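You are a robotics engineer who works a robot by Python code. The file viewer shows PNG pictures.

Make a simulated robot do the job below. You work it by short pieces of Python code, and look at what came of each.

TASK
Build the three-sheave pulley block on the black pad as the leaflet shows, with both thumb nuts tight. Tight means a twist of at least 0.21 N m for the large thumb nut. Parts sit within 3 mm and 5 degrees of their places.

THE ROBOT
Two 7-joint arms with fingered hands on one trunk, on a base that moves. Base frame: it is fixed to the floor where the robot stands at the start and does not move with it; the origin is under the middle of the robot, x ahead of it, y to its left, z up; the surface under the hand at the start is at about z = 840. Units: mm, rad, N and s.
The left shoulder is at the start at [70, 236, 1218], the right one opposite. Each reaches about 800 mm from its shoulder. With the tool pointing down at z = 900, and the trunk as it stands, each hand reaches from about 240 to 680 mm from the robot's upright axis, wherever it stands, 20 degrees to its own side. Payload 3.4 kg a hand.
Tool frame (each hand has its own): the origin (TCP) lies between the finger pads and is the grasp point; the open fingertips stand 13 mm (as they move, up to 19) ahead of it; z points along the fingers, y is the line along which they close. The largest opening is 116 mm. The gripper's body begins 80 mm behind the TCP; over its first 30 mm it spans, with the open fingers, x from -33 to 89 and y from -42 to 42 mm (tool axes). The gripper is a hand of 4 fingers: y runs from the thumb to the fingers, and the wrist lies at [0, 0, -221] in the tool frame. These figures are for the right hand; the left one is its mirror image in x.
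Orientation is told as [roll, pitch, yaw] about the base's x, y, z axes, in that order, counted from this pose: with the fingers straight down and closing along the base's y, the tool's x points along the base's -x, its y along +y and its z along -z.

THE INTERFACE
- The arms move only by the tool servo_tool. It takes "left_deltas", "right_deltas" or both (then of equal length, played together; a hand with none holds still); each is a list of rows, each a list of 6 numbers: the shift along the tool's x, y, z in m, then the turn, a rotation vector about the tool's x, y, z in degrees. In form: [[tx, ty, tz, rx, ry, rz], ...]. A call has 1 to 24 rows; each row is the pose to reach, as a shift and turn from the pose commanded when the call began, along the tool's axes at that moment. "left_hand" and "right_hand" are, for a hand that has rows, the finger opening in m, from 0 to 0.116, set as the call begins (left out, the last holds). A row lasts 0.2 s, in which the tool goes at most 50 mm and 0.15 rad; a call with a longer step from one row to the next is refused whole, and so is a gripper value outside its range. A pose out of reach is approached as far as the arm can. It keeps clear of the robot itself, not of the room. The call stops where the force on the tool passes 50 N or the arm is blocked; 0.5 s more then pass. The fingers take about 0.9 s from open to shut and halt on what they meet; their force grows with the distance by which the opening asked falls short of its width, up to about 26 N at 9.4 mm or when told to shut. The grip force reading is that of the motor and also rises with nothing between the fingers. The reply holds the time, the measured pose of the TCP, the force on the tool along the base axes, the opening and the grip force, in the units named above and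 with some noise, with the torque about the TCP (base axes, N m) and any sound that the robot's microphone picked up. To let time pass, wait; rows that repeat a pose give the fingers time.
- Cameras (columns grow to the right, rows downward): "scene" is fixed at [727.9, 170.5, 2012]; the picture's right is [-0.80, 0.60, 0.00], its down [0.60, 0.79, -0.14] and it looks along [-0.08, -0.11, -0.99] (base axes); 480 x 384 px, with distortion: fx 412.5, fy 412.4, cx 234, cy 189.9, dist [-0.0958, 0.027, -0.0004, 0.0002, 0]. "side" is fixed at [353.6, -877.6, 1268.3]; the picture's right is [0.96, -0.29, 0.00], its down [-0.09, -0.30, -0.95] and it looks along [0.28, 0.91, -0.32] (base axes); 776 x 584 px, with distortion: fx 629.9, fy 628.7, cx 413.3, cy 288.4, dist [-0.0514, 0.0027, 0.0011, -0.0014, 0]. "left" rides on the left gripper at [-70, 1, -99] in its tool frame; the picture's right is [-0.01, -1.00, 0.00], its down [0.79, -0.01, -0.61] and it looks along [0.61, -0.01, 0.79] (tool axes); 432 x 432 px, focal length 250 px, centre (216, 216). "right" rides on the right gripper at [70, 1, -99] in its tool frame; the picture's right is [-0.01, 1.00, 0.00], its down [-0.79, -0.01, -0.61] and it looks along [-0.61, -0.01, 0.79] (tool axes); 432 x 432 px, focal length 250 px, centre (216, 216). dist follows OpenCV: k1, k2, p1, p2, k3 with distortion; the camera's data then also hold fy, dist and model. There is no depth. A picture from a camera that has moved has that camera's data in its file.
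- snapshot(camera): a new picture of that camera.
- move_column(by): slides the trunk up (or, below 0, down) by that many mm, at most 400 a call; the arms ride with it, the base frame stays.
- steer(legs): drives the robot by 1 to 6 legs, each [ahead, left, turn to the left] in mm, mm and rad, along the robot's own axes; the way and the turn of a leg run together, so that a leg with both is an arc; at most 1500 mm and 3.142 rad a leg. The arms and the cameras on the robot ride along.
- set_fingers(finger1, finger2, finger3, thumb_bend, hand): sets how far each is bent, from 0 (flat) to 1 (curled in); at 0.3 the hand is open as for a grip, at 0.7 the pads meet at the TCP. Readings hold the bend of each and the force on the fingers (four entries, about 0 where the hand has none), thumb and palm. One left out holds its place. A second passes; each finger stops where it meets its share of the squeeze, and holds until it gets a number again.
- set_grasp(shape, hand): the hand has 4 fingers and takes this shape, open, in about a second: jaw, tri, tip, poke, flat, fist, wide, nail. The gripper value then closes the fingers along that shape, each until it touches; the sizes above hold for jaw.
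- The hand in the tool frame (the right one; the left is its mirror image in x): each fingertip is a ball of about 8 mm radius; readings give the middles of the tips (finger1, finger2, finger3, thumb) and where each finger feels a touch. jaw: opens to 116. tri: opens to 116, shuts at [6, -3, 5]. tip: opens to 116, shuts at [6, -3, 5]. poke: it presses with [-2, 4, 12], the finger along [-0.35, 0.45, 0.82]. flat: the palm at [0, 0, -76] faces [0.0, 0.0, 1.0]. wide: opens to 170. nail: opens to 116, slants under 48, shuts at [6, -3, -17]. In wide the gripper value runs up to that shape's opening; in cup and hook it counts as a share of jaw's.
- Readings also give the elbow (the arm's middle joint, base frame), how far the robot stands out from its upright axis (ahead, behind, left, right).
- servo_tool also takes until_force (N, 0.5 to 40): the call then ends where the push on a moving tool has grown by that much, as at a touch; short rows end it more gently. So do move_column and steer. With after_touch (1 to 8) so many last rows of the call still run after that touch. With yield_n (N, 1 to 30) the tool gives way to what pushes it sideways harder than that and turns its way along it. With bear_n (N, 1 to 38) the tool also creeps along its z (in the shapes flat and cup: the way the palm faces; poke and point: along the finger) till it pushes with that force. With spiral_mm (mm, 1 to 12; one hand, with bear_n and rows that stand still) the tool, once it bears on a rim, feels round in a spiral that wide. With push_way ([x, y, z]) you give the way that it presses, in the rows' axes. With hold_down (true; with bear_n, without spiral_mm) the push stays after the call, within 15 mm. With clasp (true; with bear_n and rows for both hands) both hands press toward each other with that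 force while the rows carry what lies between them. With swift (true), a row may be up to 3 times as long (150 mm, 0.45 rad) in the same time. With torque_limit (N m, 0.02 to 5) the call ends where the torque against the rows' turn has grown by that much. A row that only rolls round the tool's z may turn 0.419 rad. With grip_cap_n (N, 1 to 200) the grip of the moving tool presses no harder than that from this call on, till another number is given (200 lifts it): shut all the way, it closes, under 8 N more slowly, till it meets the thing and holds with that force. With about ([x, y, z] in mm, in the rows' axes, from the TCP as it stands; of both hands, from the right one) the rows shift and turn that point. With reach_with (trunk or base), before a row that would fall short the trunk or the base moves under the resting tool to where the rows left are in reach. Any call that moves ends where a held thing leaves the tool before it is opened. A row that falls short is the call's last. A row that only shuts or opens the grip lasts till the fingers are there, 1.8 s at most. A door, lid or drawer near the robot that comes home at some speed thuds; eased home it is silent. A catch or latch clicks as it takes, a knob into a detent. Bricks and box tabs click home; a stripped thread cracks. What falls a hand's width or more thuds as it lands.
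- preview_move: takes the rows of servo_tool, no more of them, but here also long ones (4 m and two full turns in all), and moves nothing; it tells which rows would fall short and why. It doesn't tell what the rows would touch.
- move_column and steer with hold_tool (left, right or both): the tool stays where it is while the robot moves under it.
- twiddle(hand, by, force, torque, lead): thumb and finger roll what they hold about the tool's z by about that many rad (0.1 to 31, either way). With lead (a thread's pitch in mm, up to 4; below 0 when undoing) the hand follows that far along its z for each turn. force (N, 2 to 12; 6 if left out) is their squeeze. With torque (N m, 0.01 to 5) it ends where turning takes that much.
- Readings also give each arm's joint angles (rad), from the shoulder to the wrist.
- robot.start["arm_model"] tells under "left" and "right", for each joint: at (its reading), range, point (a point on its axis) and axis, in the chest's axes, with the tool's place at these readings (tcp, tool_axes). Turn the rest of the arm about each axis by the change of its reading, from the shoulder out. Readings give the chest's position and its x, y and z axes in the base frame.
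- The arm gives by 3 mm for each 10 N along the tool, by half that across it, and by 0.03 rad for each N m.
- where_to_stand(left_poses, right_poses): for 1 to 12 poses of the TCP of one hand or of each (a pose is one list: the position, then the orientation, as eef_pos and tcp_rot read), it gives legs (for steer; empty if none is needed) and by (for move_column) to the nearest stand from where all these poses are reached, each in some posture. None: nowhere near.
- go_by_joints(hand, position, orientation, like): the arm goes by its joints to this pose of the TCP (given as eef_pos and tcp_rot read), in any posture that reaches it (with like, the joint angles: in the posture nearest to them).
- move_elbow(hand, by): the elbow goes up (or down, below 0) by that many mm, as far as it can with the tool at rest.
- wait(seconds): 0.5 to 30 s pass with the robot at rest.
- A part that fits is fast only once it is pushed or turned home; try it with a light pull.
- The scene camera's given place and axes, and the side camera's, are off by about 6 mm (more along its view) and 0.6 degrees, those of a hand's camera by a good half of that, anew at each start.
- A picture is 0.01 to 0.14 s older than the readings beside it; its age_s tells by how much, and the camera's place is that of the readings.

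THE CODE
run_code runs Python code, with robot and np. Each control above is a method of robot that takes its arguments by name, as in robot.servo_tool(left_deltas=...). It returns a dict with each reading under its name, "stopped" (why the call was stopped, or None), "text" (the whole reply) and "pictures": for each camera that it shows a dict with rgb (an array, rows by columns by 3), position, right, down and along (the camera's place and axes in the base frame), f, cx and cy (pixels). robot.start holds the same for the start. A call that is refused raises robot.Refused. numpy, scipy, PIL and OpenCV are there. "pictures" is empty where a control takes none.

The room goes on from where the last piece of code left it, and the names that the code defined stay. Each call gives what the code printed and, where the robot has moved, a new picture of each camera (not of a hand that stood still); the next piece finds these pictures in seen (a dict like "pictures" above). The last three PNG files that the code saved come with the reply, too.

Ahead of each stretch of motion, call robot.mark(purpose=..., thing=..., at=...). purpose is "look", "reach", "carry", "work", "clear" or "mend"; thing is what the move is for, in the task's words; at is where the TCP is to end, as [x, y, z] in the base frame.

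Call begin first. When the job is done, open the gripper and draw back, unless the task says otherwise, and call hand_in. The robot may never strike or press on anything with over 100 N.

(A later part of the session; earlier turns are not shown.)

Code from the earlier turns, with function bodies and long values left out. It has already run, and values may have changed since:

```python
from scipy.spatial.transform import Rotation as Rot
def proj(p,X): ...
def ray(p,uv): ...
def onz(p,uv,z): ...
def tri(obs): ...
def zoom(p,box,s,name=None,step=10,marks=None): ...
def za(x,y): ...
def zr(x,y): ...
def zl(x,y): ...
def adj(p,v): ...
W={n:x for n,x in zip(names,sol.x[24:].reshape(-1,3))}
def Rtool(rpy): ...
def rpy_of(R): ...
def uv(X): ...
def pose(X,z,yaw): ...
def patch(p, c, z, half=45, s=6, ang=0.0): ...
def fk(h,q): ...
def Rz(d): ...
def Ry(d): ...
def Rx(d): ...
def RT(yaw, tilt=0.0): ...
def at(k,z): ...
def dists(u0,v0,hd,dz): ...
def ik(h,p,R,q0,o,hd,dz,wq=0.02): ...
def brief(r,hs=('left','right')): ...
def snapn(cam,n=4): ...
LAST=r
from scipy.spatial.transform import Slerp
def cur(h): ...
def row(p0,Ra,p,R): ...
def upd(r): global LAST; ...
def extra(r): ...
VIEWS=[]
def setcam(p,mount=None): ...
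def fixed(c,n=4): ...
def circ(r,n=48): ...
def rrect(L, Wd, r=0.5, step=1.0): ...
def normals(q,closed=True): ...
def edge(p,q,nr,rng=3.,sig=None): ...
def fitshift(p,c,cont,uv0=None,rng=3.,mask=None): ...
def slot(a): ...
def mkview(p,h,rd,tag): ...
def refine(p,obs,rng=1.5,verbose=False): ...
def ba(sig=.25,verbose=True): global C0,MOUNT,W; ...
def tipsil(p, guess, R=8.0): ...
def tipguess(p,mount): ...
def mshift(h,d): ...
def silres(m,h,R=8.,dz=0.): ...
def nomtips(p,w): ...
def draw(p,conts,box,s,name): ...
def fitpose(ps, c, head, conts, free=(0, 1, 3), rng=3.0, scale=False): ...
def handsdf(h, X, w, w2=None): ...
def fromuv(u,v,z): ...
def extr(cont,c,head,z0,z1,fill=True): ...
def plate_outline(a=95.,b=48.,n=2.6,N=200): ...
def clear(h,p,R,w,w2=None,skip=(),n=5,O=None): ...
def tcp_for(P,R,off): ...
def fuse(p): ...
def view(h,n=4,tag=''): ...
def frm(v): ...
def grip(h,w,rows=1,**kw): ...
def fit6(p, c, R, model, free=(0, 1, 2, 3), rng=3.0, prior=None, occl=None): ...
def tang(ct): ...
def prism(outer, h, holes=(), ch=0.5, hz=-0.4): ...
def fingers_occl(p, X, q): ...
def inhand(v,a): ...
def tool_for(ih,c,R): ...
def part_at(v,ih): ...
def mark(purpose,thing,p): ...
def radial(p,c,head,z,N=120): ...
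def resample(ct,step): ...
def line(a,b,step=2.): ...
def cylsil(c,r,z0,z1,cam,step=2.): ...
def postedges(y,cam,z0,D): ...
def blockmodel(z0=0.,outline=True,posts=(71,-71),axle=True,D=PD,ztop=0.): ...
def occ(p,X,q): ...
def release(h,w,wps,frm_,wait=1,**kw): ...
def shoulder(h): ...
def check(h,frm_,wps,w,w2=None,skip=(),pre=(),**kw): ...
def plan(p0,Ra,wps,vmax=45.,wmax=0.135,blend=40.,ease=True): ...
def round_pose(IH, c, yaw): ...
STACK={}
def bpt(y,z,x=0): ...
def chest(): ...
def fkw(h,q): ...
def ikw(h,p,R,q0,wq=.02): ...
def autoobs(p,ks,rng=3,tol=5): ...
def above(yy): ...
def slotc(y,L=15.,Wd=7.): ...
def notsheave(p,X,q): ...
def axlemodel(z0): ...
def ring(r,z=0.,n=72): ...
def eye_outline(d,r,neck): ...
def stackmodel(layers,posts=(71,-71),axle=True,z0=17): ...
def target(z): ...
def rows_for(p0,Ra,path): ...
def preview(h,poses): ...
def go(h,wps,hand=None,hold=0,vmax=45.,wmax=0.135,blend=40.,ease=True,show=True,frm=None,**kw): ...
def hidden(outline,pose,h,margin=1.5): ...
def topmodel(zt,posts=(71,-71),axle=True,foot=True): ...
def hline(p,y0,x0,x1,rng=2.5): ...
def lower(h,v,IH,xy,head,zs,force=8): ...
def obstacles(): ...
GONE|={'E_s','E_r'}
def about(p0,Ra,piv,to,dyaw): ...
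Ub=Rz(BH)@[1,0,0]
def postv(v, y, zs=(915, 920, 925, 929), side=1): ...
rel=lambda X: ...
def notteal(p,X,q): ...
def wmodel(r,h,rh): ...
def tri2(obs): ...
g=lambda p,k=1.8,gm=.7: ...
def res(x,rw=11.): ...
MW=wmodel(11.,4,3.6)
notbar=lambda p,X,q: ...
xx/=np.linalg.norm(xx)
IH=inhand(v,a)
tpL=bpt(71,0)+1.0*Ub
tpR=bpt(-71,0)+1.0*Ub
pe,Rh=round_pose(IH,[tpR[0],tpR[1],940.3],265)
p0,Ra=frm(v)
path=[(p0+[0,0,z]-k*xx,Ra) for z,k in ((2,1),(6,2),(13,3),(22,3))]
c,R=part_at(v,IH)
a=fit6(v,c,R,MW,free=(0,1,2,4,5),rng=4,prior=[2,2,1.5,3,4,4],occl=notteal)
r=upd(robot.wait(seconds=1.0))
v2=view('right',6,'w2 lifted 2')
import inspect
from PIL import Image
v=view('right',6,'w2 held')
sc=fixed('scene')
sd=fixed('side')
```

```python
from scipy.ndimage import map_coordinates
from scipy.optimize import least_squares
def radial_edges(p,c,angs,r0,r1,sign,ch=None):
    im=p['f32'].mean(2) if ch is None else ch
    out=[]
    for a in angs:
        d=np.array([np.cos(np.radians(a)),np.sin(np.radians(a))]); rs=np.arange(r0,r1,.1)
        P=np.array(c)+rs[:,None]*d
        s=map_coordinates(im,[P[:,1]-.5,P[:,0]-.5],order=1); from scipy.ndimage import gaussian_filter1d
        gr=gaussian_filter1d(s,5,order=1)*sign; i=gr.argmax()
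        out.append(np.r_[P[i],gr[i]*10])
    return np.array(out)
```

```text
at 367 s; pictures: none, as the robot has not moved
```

```python
def radial_edges(p,c,angs,r0,r1,sign,ch=None):
    from scipy.ndimage import gaussian_filter1d
    im=p['f32'].mean(2) if ch is None else ch
    out=[]
    for a in angs:
        d=np.array([np.cos(np.radians(a)),np.sin(np.radians(a))]); rs=np.arange(r0,r1,.1)
        P=np.array(c)+rs[:,None]*d
        s=map_coordinates(im,[P[:,1],P[:,0]],order=1)
        gr=gaussian_filter1d(s,5,order=1)*sign; i=gr.argmax()
        out.append(np.r_[P[i],gr[i]*10])
    return np.array(out)
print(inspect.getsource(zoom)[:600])
hole=radial_edges(v,(213,177),np.arange(0,360,10),5,14,1)
far=radial_edges(v,(213,177),np.arange(58,125,5),17,30,-1)
nearl=radial_edges(v,(213,177),np.arange(200,235,5),24,34,-1)
bot=radial_edges(v,(213,170),np.arange(40,141,10),6,11,-1)
print(hole[:,2].round(),far[:,2].round(),nearl[:,2].round(),bot[:,2].round())
def onplane(p,q,c,n):
    d=ray(p,q); t=((c-p['position'])@n)/(d@n); return p['position']+d*t[:,None]
def fitw(v,hole,far,nearl,bot,R_=10.7):
    def f(x):
        c=v['tp']+v['tR']@x[:3]; n=Rot.from_rotvec(v['tR']@np.array([x[3],x[4],0])).apply([0,0,1.])
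        o=[np.linalg.norm(onplane(v,hole[:,:2],c,n)-c,axis=1)-x[5], np.linalg.norm(onplane(v,far[:,:2],c,n)-c,axis=1)-R_]
        o.append(np.linalg.norm(onplane(v,nearl[:,:2],c-.3*n,n)-(c-.3*n),axis=1)-11)
        c2=c-4*n; o.append(.3*(np.linalg.norm(onplane(v,bot[:,:2],c2,n)-c2,axis=1)-x[6]))
        return np.concatenate(o)
    s=least_squares(f,[21,.6,-10.7,0,0,4,3.7],loss='soft_l1',f_scale=.1); return s.x,np.abs(s.fun).mean()
for R_ in (10.5,10.8,11):
    x,e=fitw(v,hole,far,nearl,bot,R_); print(R_,x[:3].round(2),np.degrees(x[3:5]).round(1),x[5:].round(2),e)
zoom(v,(170,135,260,215),10,'c.png',marks=np.r_[hole[:,:2],far[:,:2],nearl[:,:2],bot[:,:2]])
```

```text
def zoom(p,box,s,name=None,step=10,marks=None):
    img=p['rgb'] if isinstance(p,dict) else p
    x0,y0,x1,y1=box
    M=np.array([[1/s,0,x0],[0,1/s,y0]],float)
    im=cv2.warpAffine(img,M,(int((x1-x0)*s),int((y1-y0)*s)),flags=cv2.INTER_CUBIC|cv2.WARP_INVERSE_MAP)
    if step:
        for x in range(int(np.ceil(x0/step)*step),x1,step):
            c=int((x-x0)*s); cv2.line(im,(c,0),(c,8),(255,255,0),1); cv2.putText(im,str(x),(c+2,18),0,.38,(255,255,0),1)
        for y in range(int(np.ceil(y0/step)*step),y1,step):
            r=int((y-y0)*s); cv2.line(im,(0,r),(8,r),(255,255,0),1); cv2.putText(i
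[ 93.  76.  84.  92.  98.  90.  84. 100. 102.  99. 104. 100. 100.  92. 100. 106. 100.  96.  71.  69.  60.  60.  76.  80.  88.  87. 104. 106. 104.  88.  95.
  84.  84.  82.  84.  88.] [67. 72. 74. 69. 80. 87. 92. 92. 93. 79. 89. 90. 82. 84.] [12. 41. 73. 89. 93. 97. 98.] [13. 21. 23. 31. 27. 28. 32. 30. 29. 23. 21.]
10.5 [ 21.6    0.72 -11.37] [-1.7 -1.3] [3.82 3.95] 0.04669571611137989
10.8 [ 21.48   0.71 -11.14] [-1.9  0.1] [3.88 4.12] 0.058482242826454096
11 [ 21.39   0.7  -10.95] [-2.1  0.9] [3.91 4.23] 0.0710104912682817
at 367 s; pictures: c.png
```

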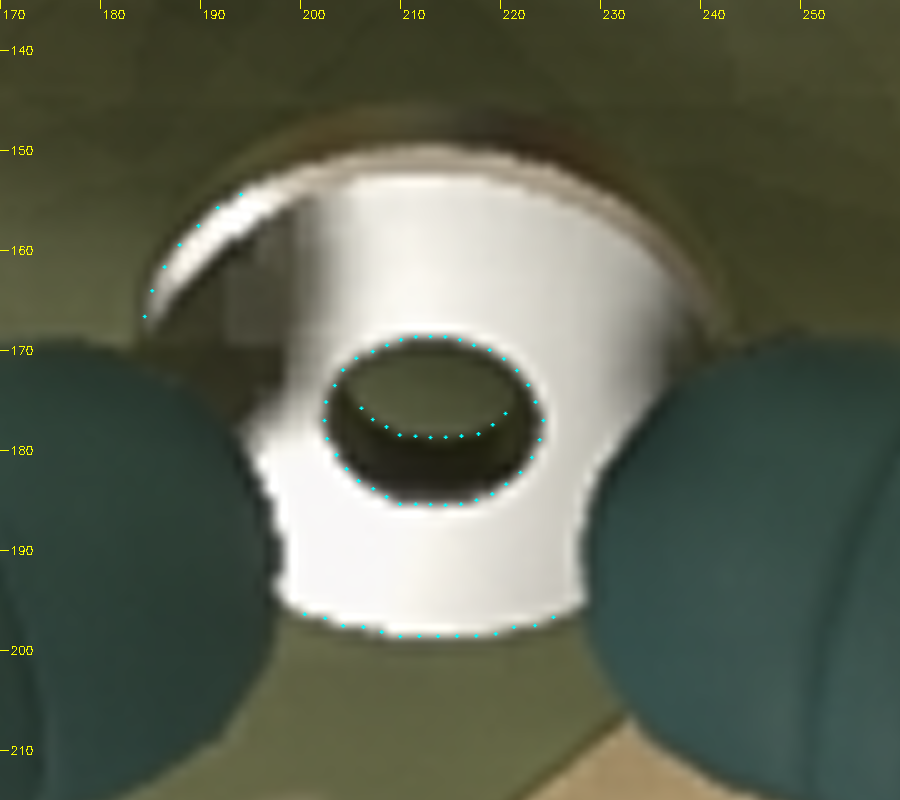

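```python
x,e=fitw(v,hole,far,nearl,bot,10.6)
nW=Rot.from_rotvec(v['tR']@np.array([x[3],x[4],0])).as_matrix()
IHW=(x[:3].copy(),v['tR'].T@nW); print(IHW[0], 'normal in tool',IHW[1][:,2])
print('tpR',tpR,'tpL',tpL,'STACK',STACK if not isinstance(STACK,np.ndarray) else STACK.shape,'GONE',GONE)
for yaw in (234,250,265,283):
    p,R=round_pose(IHW,[tpR[0],tpR[1],973.],yaw)
    p0,R0_=frm(v)
    wps=[(p0+np.array([-12,14,35.]),R0_),((p0+p)/2+[0,0,45],Slerp([0,1],Rot.from_matrix([R0_,R]))(.5).as_matrix()),(p+[8,-8,14],R),(p,R)]
    print(yaw,p.round(1)); check('right',frm(v),wps,8,2)
    print(preview('right',[(p,R)]))
```

```text
[ 21.56   0.72 -11.3 ] normal in tool [-0.19 -0.03 -0.98]
tpR [591.77 -46.08 852.3 ] tpL [559.58  92.23 852.3 ] STACK {'s1L': <function <lambda> at 0x7fdb11901d00>, 's1R': <function <lambda> at 0x7fdb11900f40>, 'sh1': <function <lambda> at 0x7fdb11901580>, 'p1': <function <lambda> at 0x7fdb11901440>, 'e': <function <lambda> at 0x7fdb11936160>, 'E': <function <lambda> at 0x7fdb11902700>, 'b2': <function <lambda> at 0x7fdb11fe4360>, 'sh2': <function <lambda> at 0x7fdb11fe5d00>, 'p2': <function <lambda> at 0x7fdb119359e0>, 'rackend': <function <lambda> at 0x7fdb11a93d80>, 's3R': <function <lambda> at 0x7fdb11a4d4e0>, 's3L': <function <lambda> at 0x7fdb11a4c220>, 'rails': <function <lambda> at 0x7fdb11fe6a20>, 'b3': <function <lambda> at 0x7fdb11a4c400>, 'longbar': <function <lambda> at 0x7fdb11937240>, 'sh3': <function <lambda> at 0x7fdb11a4c5e0>, 'p3': <function <lambda> at 0x7fdb11936ac0>, 'strap': <function <lambda> at 0x7fdb11a4fec0>} GONE {'shR', 'b2', 'e_s', 'shL', 'shM', 'pM', 'w2', 'spA', 'spD', 'b1', 'e_r', 'b3', 'E_r', 'pL', 'spB', 'spC', 'E_s', 'pR'}
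234 [577.3 -64.4 966.1]
13 rows; reach 292 467 clear [((0.7, 'tipR', 'dist+1-1'), 11), ((1.6, 'tipR', 'dist+1+1'), 12), ((4.6, 'tipR', 'dist+1-1'), 10)]
every row is in reach
every row is in reach
right fingertips at the last pose, as now bent (base frame): [[602.0, -52.0, 979.0], [575.0, -78.0, 987.0], [564.0, -70.0, 988.0], [581.0, -36.0, 980.0]]
250 [582.9 -67.7 966.1]
13 rows; reach 293 468 clear [((1.4, 'tipR', 'dist+1-1'), 11), ((1.8, 'tipR', 'dist+1+1'), 12), ((6.0, 'tipR', 'dist+1-1'), 10)]
every row is in reach
every row is in reach
right fingertips at the last pose, as now bent (base frame): [[604.0, -49.0, 979.0], [586.0, -81.0, 987.0], [573.0, -77.0, 988.0], [579.0, -40.0, 980.0]]
265 [588.8 -69.3 966.1]
13 rows; reach 293 468 clear [((2.1, 'tipR', 'dist+1+1'), 12), ((2.1, 'tipR', 'dist+1-1'), 11), ((7.8, 'tipR', 'dist+1-1'), 10)]
every row is in reach
every row is in reach
right fingertips at the last pose, as now bent (base frame): [[605.0, -46.0, 979.0], [596.0, -82.0, 987.0], [582.0, -81.0, 988.0], [579.0, -43.0, 980.0]]
283 [596.1 -69.  966.1]
13 rows; reach 293 468 clear [((2.2, 'tipR', 'dist+1+1'), 12), ((3.2, 'tipR', 'dist+1-1'), 11), ((8.0, 'rackend', 'dist+1-1'), 0)]
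every row is in reach
every row is in reach
right fingertips at the last pose, as now bent (base frame): [[605.0, -42.0, 979.0], [608.0, -79.0, 987.0], [594.0, -82.0, 988.0], [580.0, -47.0, 980.0]]
at 367 s; pictures: scene, side
```

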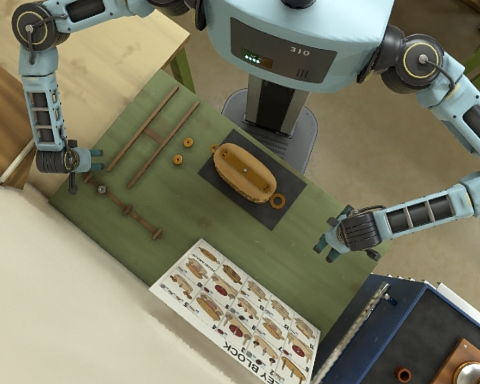

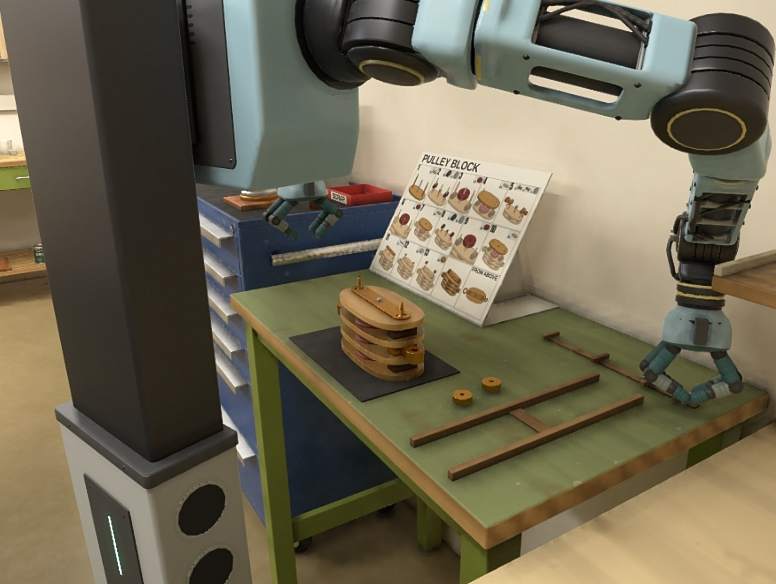

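```python
YW=250
p,R=round_pose(IHW,[tpR[0],tpR[1],977.],YW)
p0,R0_=frm(v)
wps=[(p0+np.array([-12,14,35.]),R0_),((p0+p)/2+[0,0,50],Slerp([0,1],Rot.from_matrix([R0_,R]))(.5).as_matrix()),(p+[16,-12,12],R),(p,R)]
pe,_=round_pose(IHW,[tpR[0],tpR[1],940.3],YW)
mark('carry','washer',pe)
r=go('right',wps,vmax=36,frm=frm(v)); extra(r); print(r['right_finger forces'],r['right_fingertips'])
v=view('right',6,'w2 hover')
def stud_marks(v,P):
    return proj(v,np.r_[[[P[0],P[1],957.3]],circ(3,16)+[P[0],P[1],956.3],circ(3,16)+[P[0],P[1],936.4]])
zoom(g(v,1.3,.8),(130,60,300,230),6,'a.png',marks=stud_marks(v,tpR)); zoom(v,(0,0,432,432),2,'b.png',step=50)
```

```text
t 371.4 stopped: None
  right [584.1, -64.3, 968.8] [  -1.66  -11.   -109.95] F [0.3, 0.0, 0.4] w 5.7 g 3.2 q [1.29, 0.559, -1.815, 2.231, -1.82, 1.482, -0.494]
  err [ 1.19  3.4  -1.32] [ 0.15 -0.14 -0.27]
  > right joints allow a turn about the tool's z of: [3.665, -2.443]
[3.2, 0.0, 0.1, 0.0, 3.3, 0.0] [[18.5, 12.6, -17.2], [-18.9, 7.2, -18.3], [-19.4, -7.0, -18.7], [18.8, -11.7, -17.9]]
view 120 w2 hover tcp [583.84 -64.18 969.72] d [-0.52  0.24  1.85]
at 371 s; pictures: scene, right, side, a.png, b.png
```

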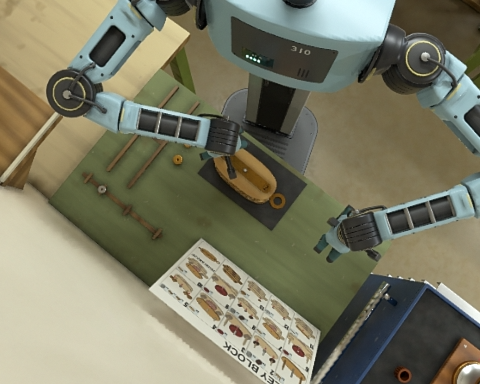

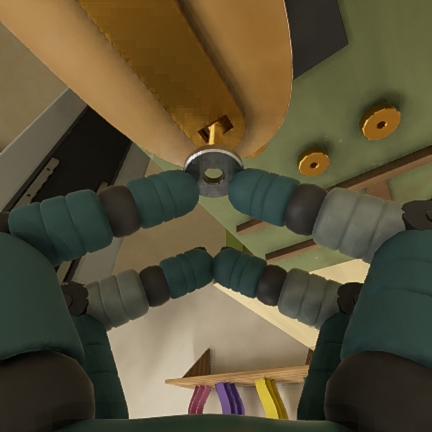

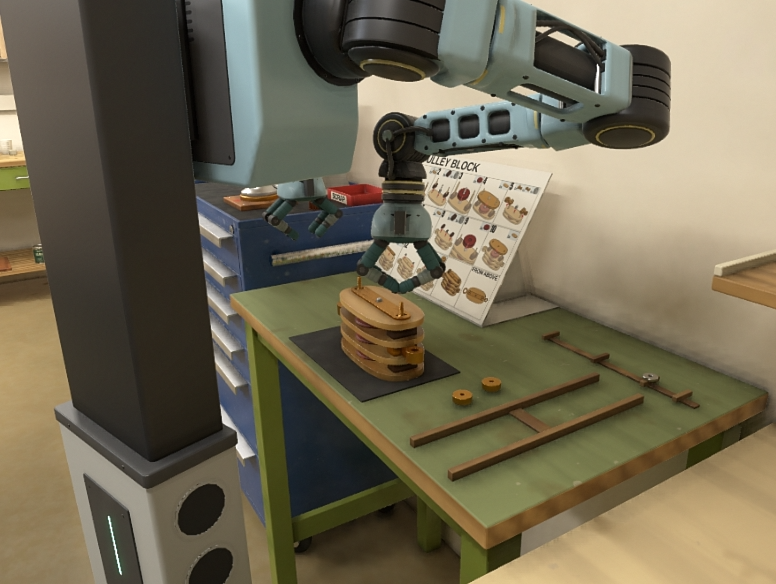

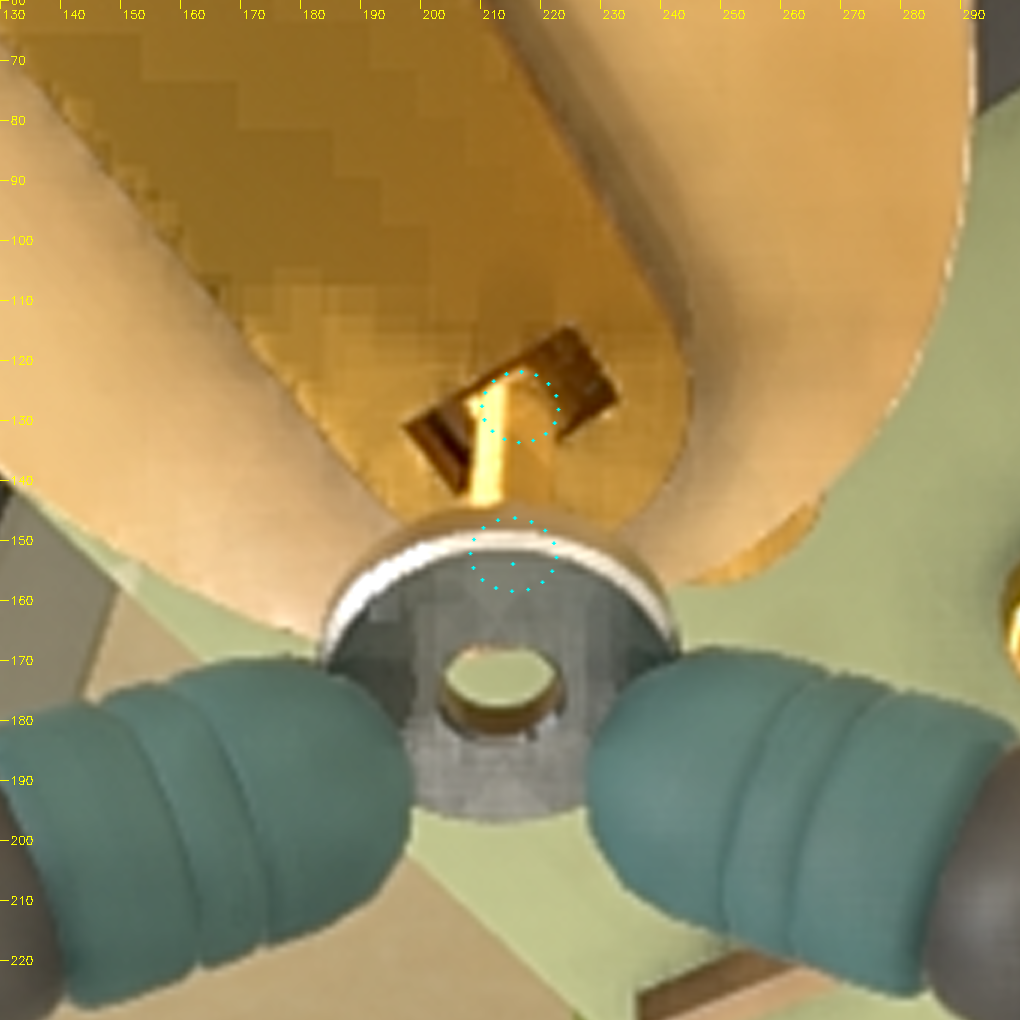

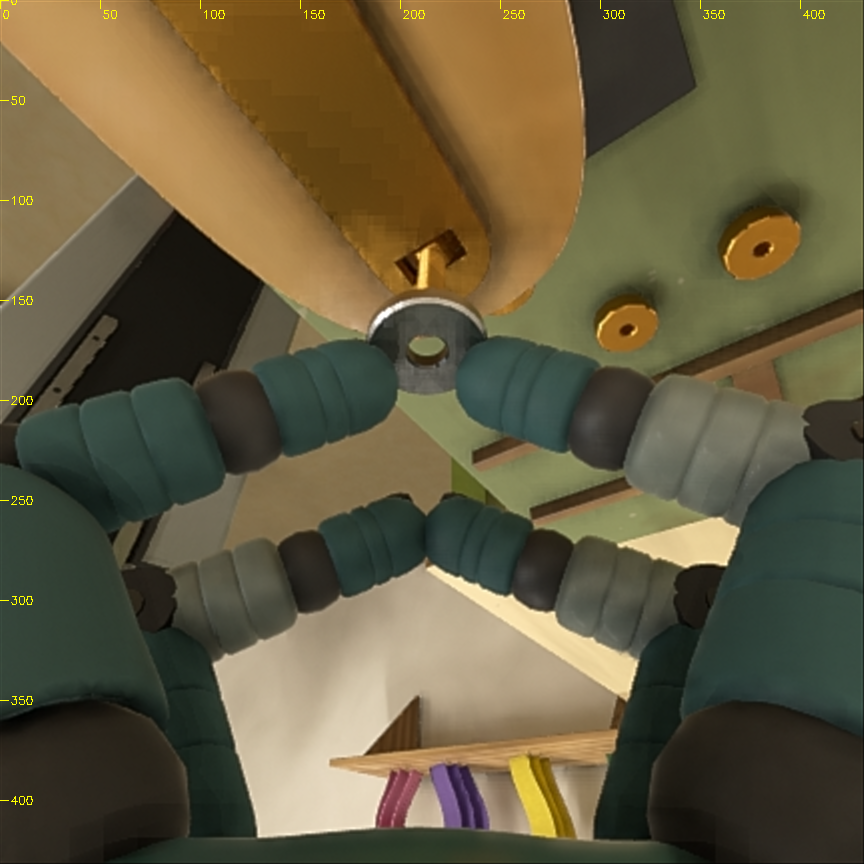

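```python
zoom(v,(175,105,255,205),11,'a.png')
vl=view('left',6,'w2 hover from left')
q=proj(vl,[[tpR[0],tpR[1],960]])[0]; print(q)
x0,y0=int(q[0])-40,int(q[1])-40
cW,RW=part_at(v,IHW); print('washer',cW,'minus post',cW-tpR)
zoom(g(vl,1.3,.8),(x0,y0,x0+80,y0+80),11,'b.png',marks=np.r_[stud_marks(vl,tpR)[:1],proj(vl,cW+circ(11,24)@RW.T)])
sd=fixed('side',8); q=proj(sd,[[tpR[0],tpR[1],960]])[0]; x0,y0=int(q[0])-30,int(q[1])-30
zoom(g(sd,1.3,.8),(x0,y0,x0+60,y0+60),14,'c.png',marks=np.r_[stud_marks(sd,tpR)[:1],proj(sd,cW+circ(11,24)@RW.T)])
```

```text
view 121 w2 hover from left tcp [500.91 294.44 974.4 ] d [ 1.63  1.49 -0.59]
[221.51 409.49]
washer [592.79 -42.61 976.66] minus post [  1.02   3.47 124.36]
at 371 s; pictures: a.png, b.png, c.png
```

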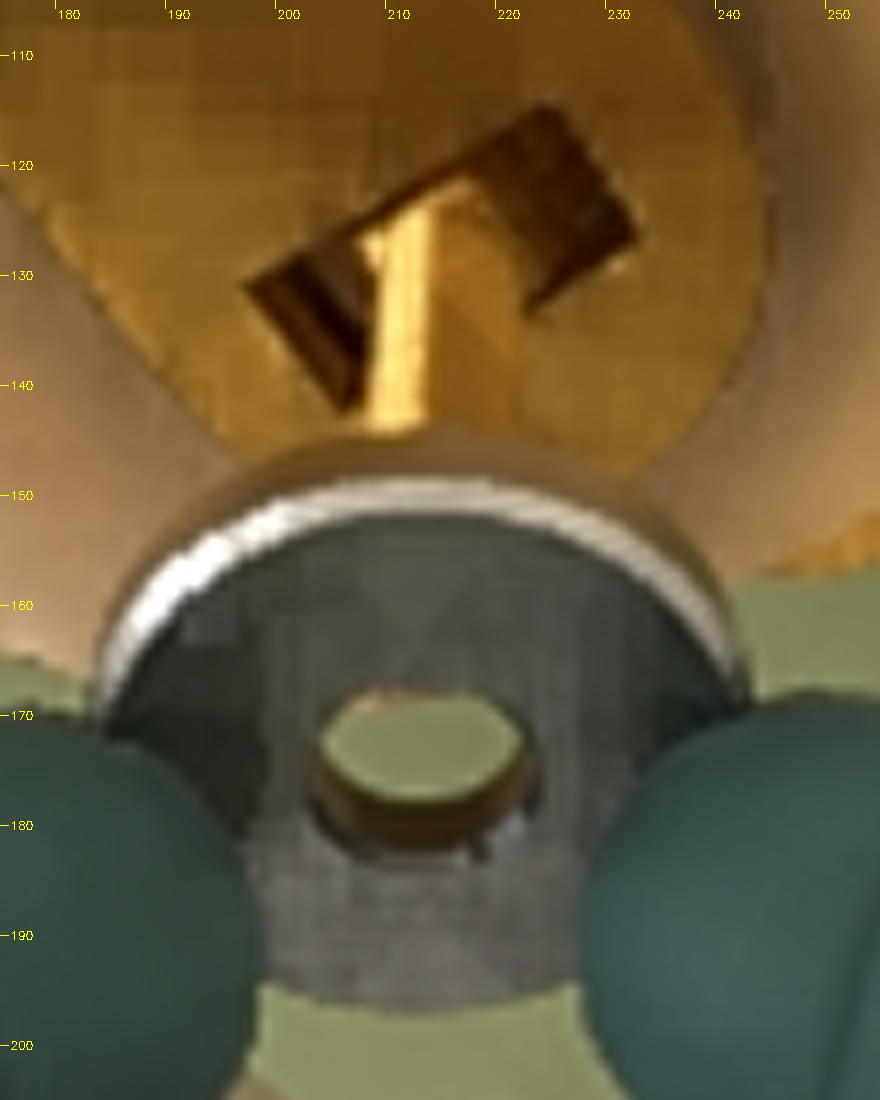

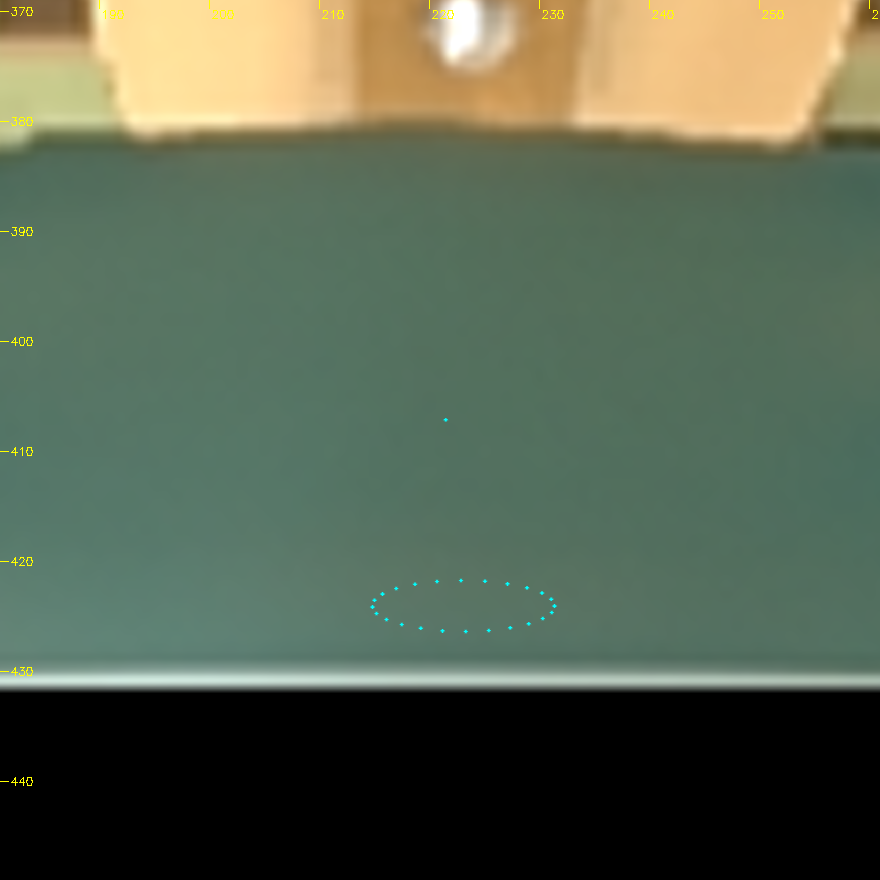

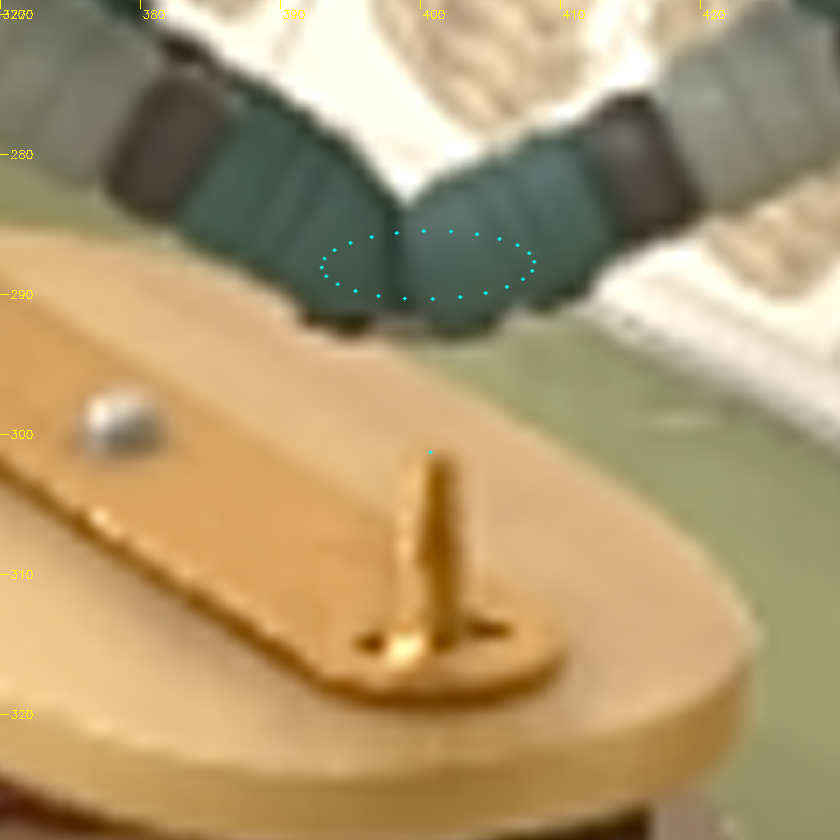

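```python
def ih_from_px(v,px,z):
    d=v['tR'].T@ray(v,np.array([px],float))[0]; o=v['tR'].T@(v['position']-v['tp']); return o+d*(z-o[2])/d[2]
IHW=(ih_from_px(v,(213.5,175.6),-11.3),IHW[1]); print(IHW[0])
P=onz(v,np.array([[215.8,128.3]]),936.4); print('post',P,P-tpR)
PR=P.copy()
p0,Ra=frm(v); cW,_=part_at(v,IHW); print(cW-P)
p1=p0+np.r_[(P-cW)[:2],964-cW[2]]
r=go('right',[(p0+(p1-p0)*[1,1,.6],Ra),(p1,Ra)],vmax=5,hold=1,frm=frm(v),blend=0); 
v=view('right',6,'w2 over tip')
cW,_=part_at(v,IHW); print(cW,cW-P)
zoom(g(v,1.2,.9),(175,105,255,205),10,'a.png',marks=stud_marks(v,P))
```

```text
[ 22.24   0.82 -11.3 ]
post [591.33 -46.14 936.4 ] [-0.43 -0.06 84.1 ]
[ 1.78  4.11 40.12]
t 372.6 stopped: None
  right [582.5, -70.2, 956.6] [  -1.66  -11.   -109.95] F [-0.3, -0.4, 0.0] w 5.7 g 2.6 q [1.265, 0.562, -1.845, 2.225, -1.862, 1.461, -0.492]
  err [ 0.44 -1.91 -0.6 ] [ 0.03 -0.07  0.  ]
view 122 w2 over tip tcp [581.89 -69.58 956.  ] d [-1.22  1.24 -1.19]
[591.15 -47.42 962.81] [-0.18 -1.28 26.41]
at 373 s; pictures: scene, right, side, a.png
```

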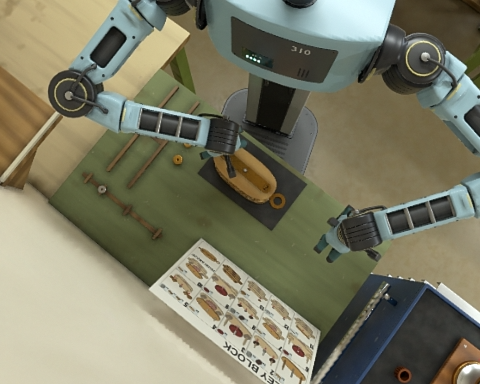

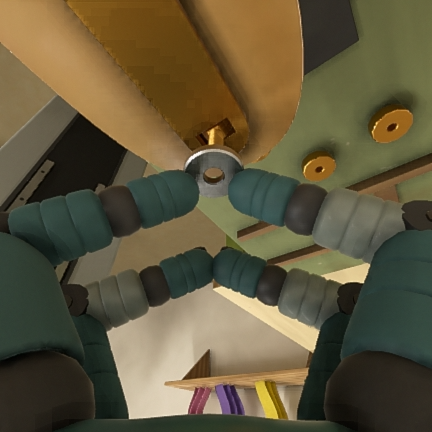

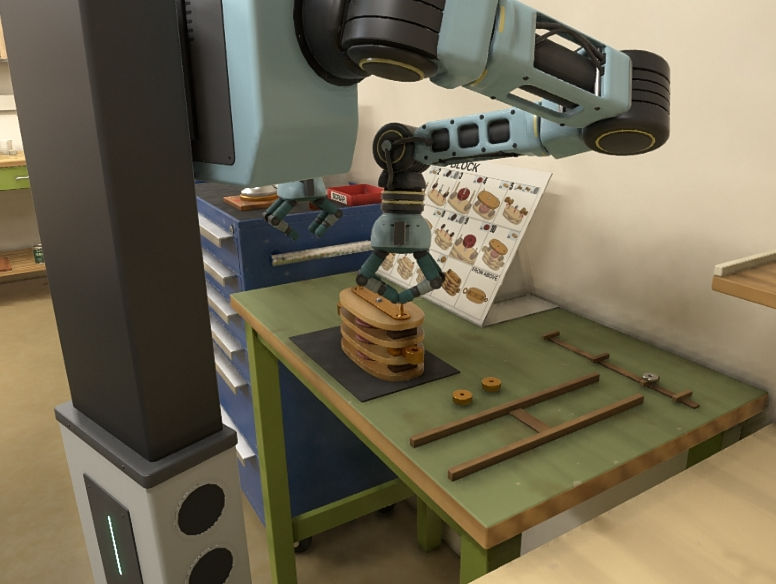

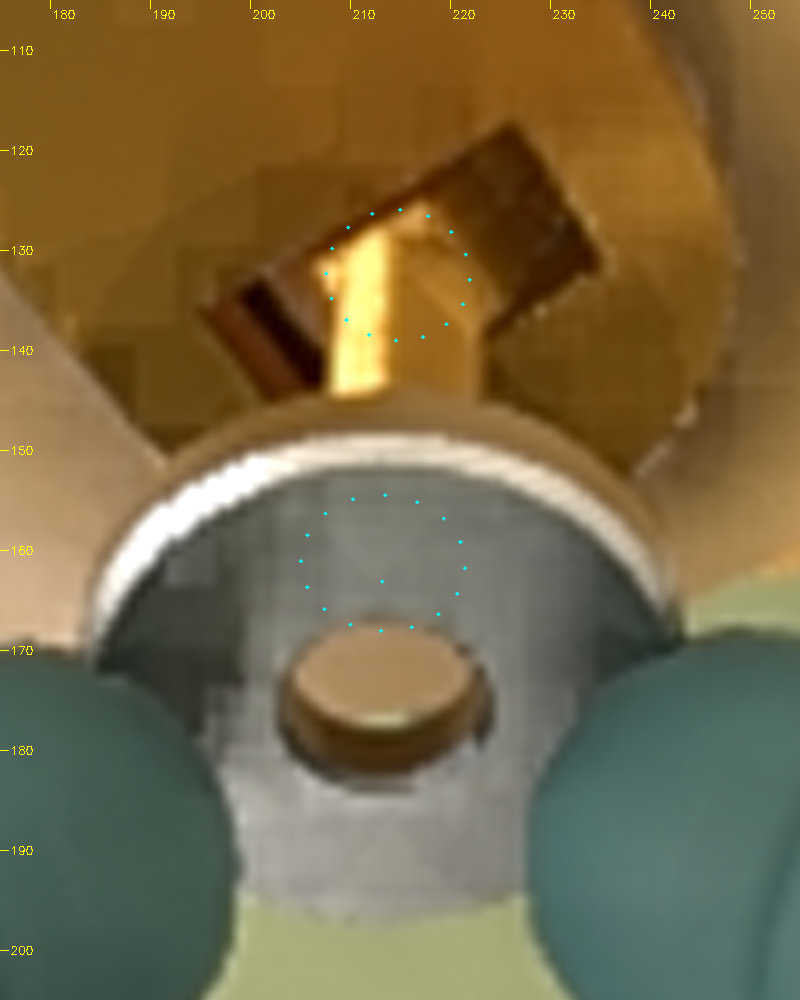

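```python
P=onz(v,np.array([[215.7,133.2]]),936.4); print('post',P,P-tpR, 'washer-post',cW-P)
p0,Ra=frm(v); d=(P-cW)*[1,1,0]
zs=[962,960,957.5,954,950,946,943,941,939.5,938.5]
path=[(p0+d+[0,0,z-cW[2]],Ra) for z in zs]
r=upd(robot.servo_tool(right_deltas=rows_for(p0,Ra,path),until_force=2.5)); brief(r,['right']); extra(r); print(r['right_finger forces'],r['right_touch'])
v=view('right',6,'w2 lowered')
cW,_=part_at(v,IHW); print(cW,cW-P)
zoom(g(v,1.2,.9),(165,125,265,235),9,'a.png',marks=stud_marks(v,P))
```

```text
post [591.61 -46.52 936.4 ] [-0.16 -0.45 84.1 ] washer-post [-0.46 -0.9  26.41]
t 375.1 stopped: stopped in row 10 (right hand): the force on the tool changed by as much as was asked; the commanded pose now lies on the row's line, as far along as the tool got
  right [584.6, -68.1, 934.3] [  -1.66  -10.89 -109.95] F [-0.2, 1.2, 1.8] w 5.9 g 4.3 q [1.232, 0.55, -1.876, 2.176, -1.911, 1.426, -0.513]
  > right joints allow a turn about the tool's z of: [3.84, -2.443]
  > stopped in row 10 (right hand): the force on the tool changed by as much as was asked; the commanded pose now lies on the row's line, as far along as the tool got
[4.1, 0.0, 0.0, 0.0, 4.7, 0.1] [[20.9, 9.8, -9.6], None, None, [20.5, -9.4, -8.8]]
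view 123 w2 lowered tcp [584.46 -68.13 935.02] d [-0.28 -0.06  1.43]
[593.73 -45.98 941.84] [2.12 0.54 5.44]
at 375 s; pictures: scene, right, side, a.png
```

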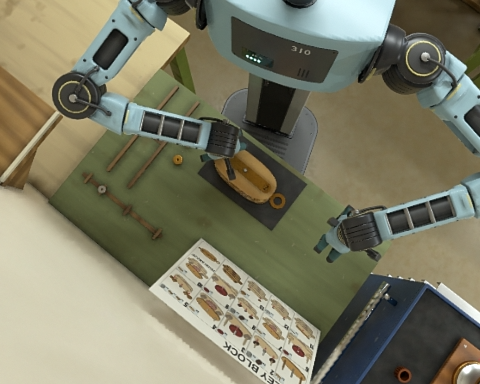

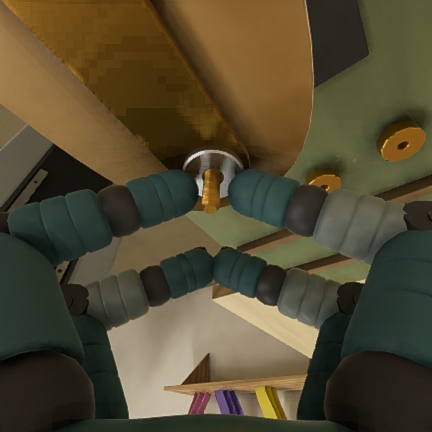

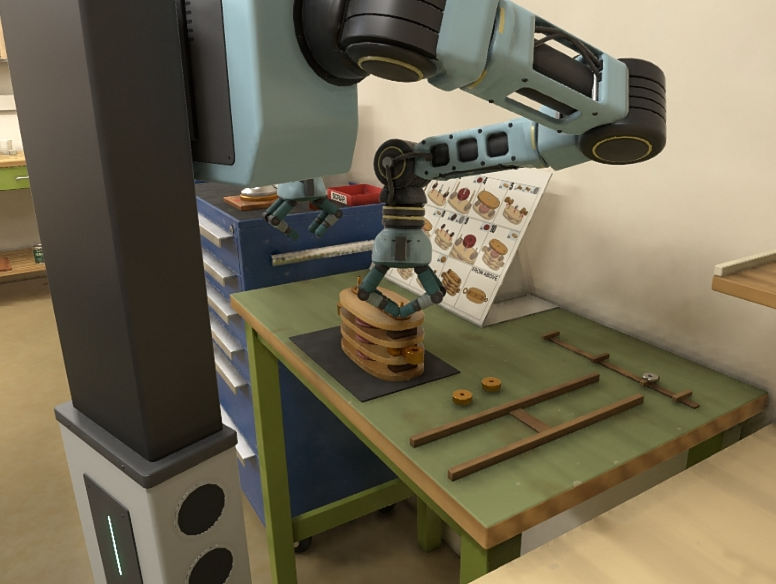

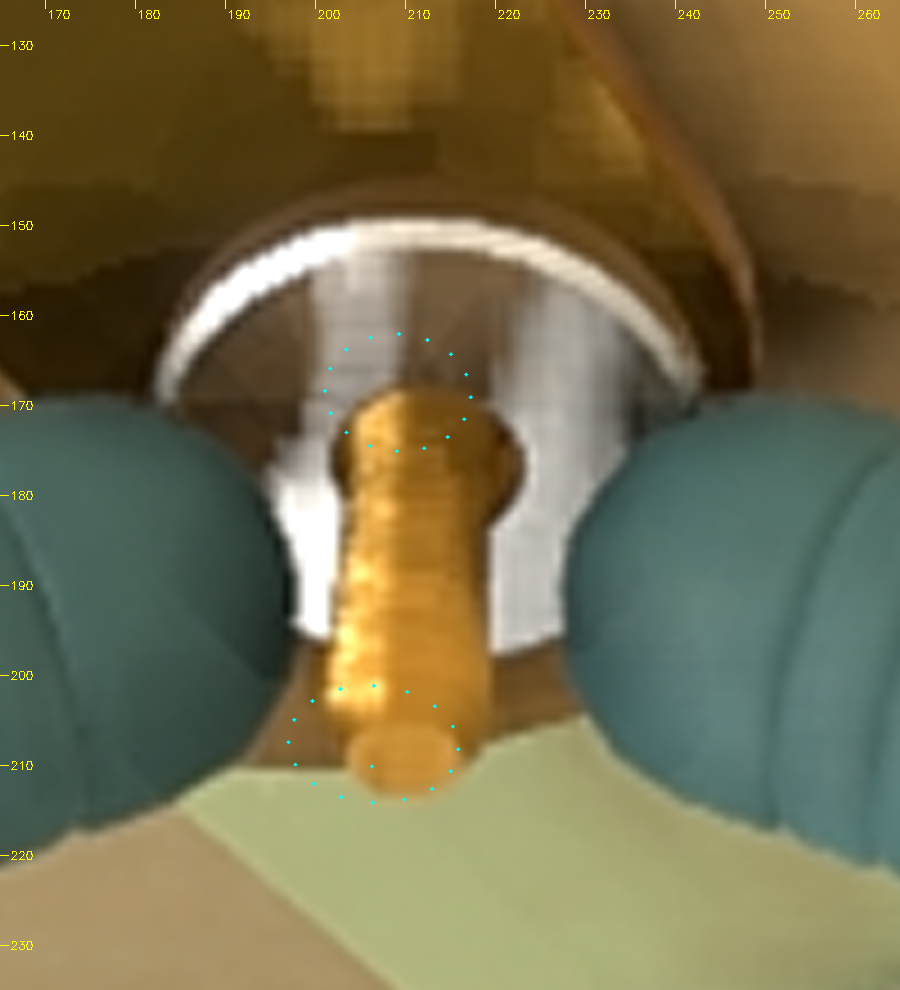

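```python
print(W['w1'], uv(W['w1']))
w1=np.array([924.,-193.,855.3])
Rw=RT(284.8,12)
ph=tcp_for(w1+[0,0,24],Rw,[20.3,0,-11.7]); print(ph)
p0,Ra=frm(v)
pu=p0+[0,0,34]
wps=[(pu+[40,-12,8],Ra),(ph+[-40,12,40],Rw),(ph,Rw)]
check('right',(pu,Ra),wps,17,17,skip=('tipR',))
print(preview('right',[(ph,Rw),(ph-[0,0,25],Rw)]))
# look at the washer's rack in earlier hand pictures
for vv in VIEWS[-25:]:
    if vv['cam']=='right':
        q=proj(vv,w1[None])[0]; print(vv['id'],vv['tag'],q.round(),np.linalg.norm(vv['position']-w1).round())
```

```text
[ 924.41 -193.89  854.63] [ 844.06 -423.88  854.63]
[ 929.69 -214.55  872.08]
12 rows; reach 304 474 clear [((2.1, 'w1', 'dist+1+1'), 11), ((4.5, 'w1', 'dist+1+1'), 10), ((13.6, 'w1', 'dist+1+1'), 9)]
every row is in reach
every row is in reach
right fingertips at the last pose, as now bent (base frame): [[935.0, -190.0, 861.0], [938.0, -228.0, 870.0], [925.0, -231.0, 870.0], [911.0, -197.0, 861.0]]
106 pre w2 [93. 41.] 123.0
107 at w2 [62. 85.] 93.0
108 grip w2 [61. 78.] 94.0
109 w2 tipped [61. 78.] 94.0
110 w2 easing [59. 77.] 95.0
111 over w2 nail [-19. -62.] 81.0
112 at w2 nail [-60. -49.] 76.0
113 w2 pressed [-98. -68.] 72.0
114 w2 pressed 2 [-92. -64.] 72.0
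115 w2 nail grip [-97. -72.] 72.0
116 w2 nail grip 2 [-94. -70.] 73.0
117 w2 lifted [ -31. -110.] 91.0
118 w2 lifted 2 [ -32. -110.] 90.0
119 w2 held [ -32. -110.] 90.0
120 w2 hover [720. 103.] 416.0
122 w2 over tip [758. 104.] 408.0
123 w2 lowered [798. 124.] 398.0
at 375 s; pictures: scene, side
```

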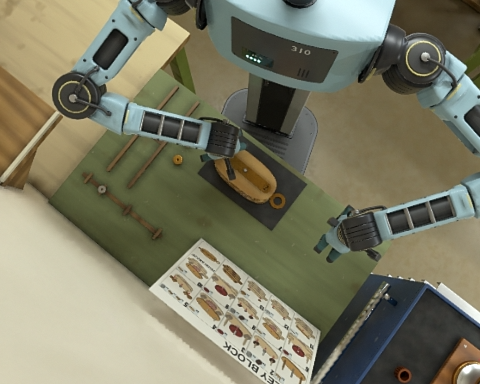

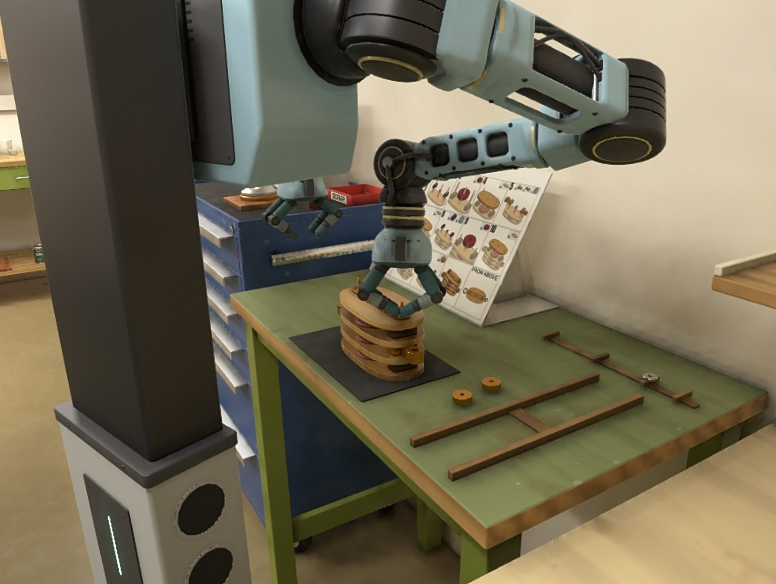

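```python
p0,Ra=frm(v); pu=p0+[0,0,34]
mark('clear','washer',pu)
path=[(p0+[0,0,1.],Ra),(p0+[0,0,2.5],Ra),(p0+[0,0,10],Ra),(p0+[0,0,24],Ra),(pu,Ra)]
r=upd(robot.servo_tool(right_deltas=rows_for(p0,Ra,path),right_hand=.018)); brief(r,['right']); extra(r)
va=view('right',3,'w2 placed')
zoom(g(va,1.2,.9),(150,70,280,200),7,'a.png')
ok=r['stopped'] is None and max(r['right_finger forces'])<.8
if ok:
    mark('reach','washer',ph-[0,0,24])
    wps=[(pu+[40,-12,8],Ra),(ph+[-40,12,36],Rw),(ph,Rw)]
    r=go('right',wps,frm=(pu,Ra)); extra(r)
    v=view('right',6,'over w1')
    zoom(g(v,1.2,.9),(150,90,280,220),7,'b.png',marks=proj(v,w1+circ(11,24)))
```

```text
t 376.8 stopped: None
  right [582.4, -69.2, 970.2] [  -1.66  -11.   -109.95] F [-0.2, 0.4, -0.9] w 17.7 g 0.1 q [1.285, 0.567, -1.817, 2.246, -1.831, 1.484, -0.487]
  > right joints allow a turn about the tool's z of: [3.665, -2.443]
view 124 w2 placed tcp [582.27 -68.6  969.5 ] d [-0.26  1.21 -1.4 ]
t 380.1 stopped: None
  right [928.2, -214.7, 872.0] [ -0.23 -11.86 -75.17] F [0.3, -1.8, 1.1] w 17.7 g 0.0 q [1.278, 0.981, -1.918, 1.44, -1.829, 1.127, -2.22]
  err [-1.49 -0.15 -0.08] [ 0.08  0.25 -0.02]
  > right joints allow a turn about the tool's z of: [5.236, -0.698]
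view 125 over w1 tcp [ 928.27 -214.53  871.69] d [ 0.14  0.35 -0.62]
at 380 s; pictures: scene, right, side, a.png, b.png
```

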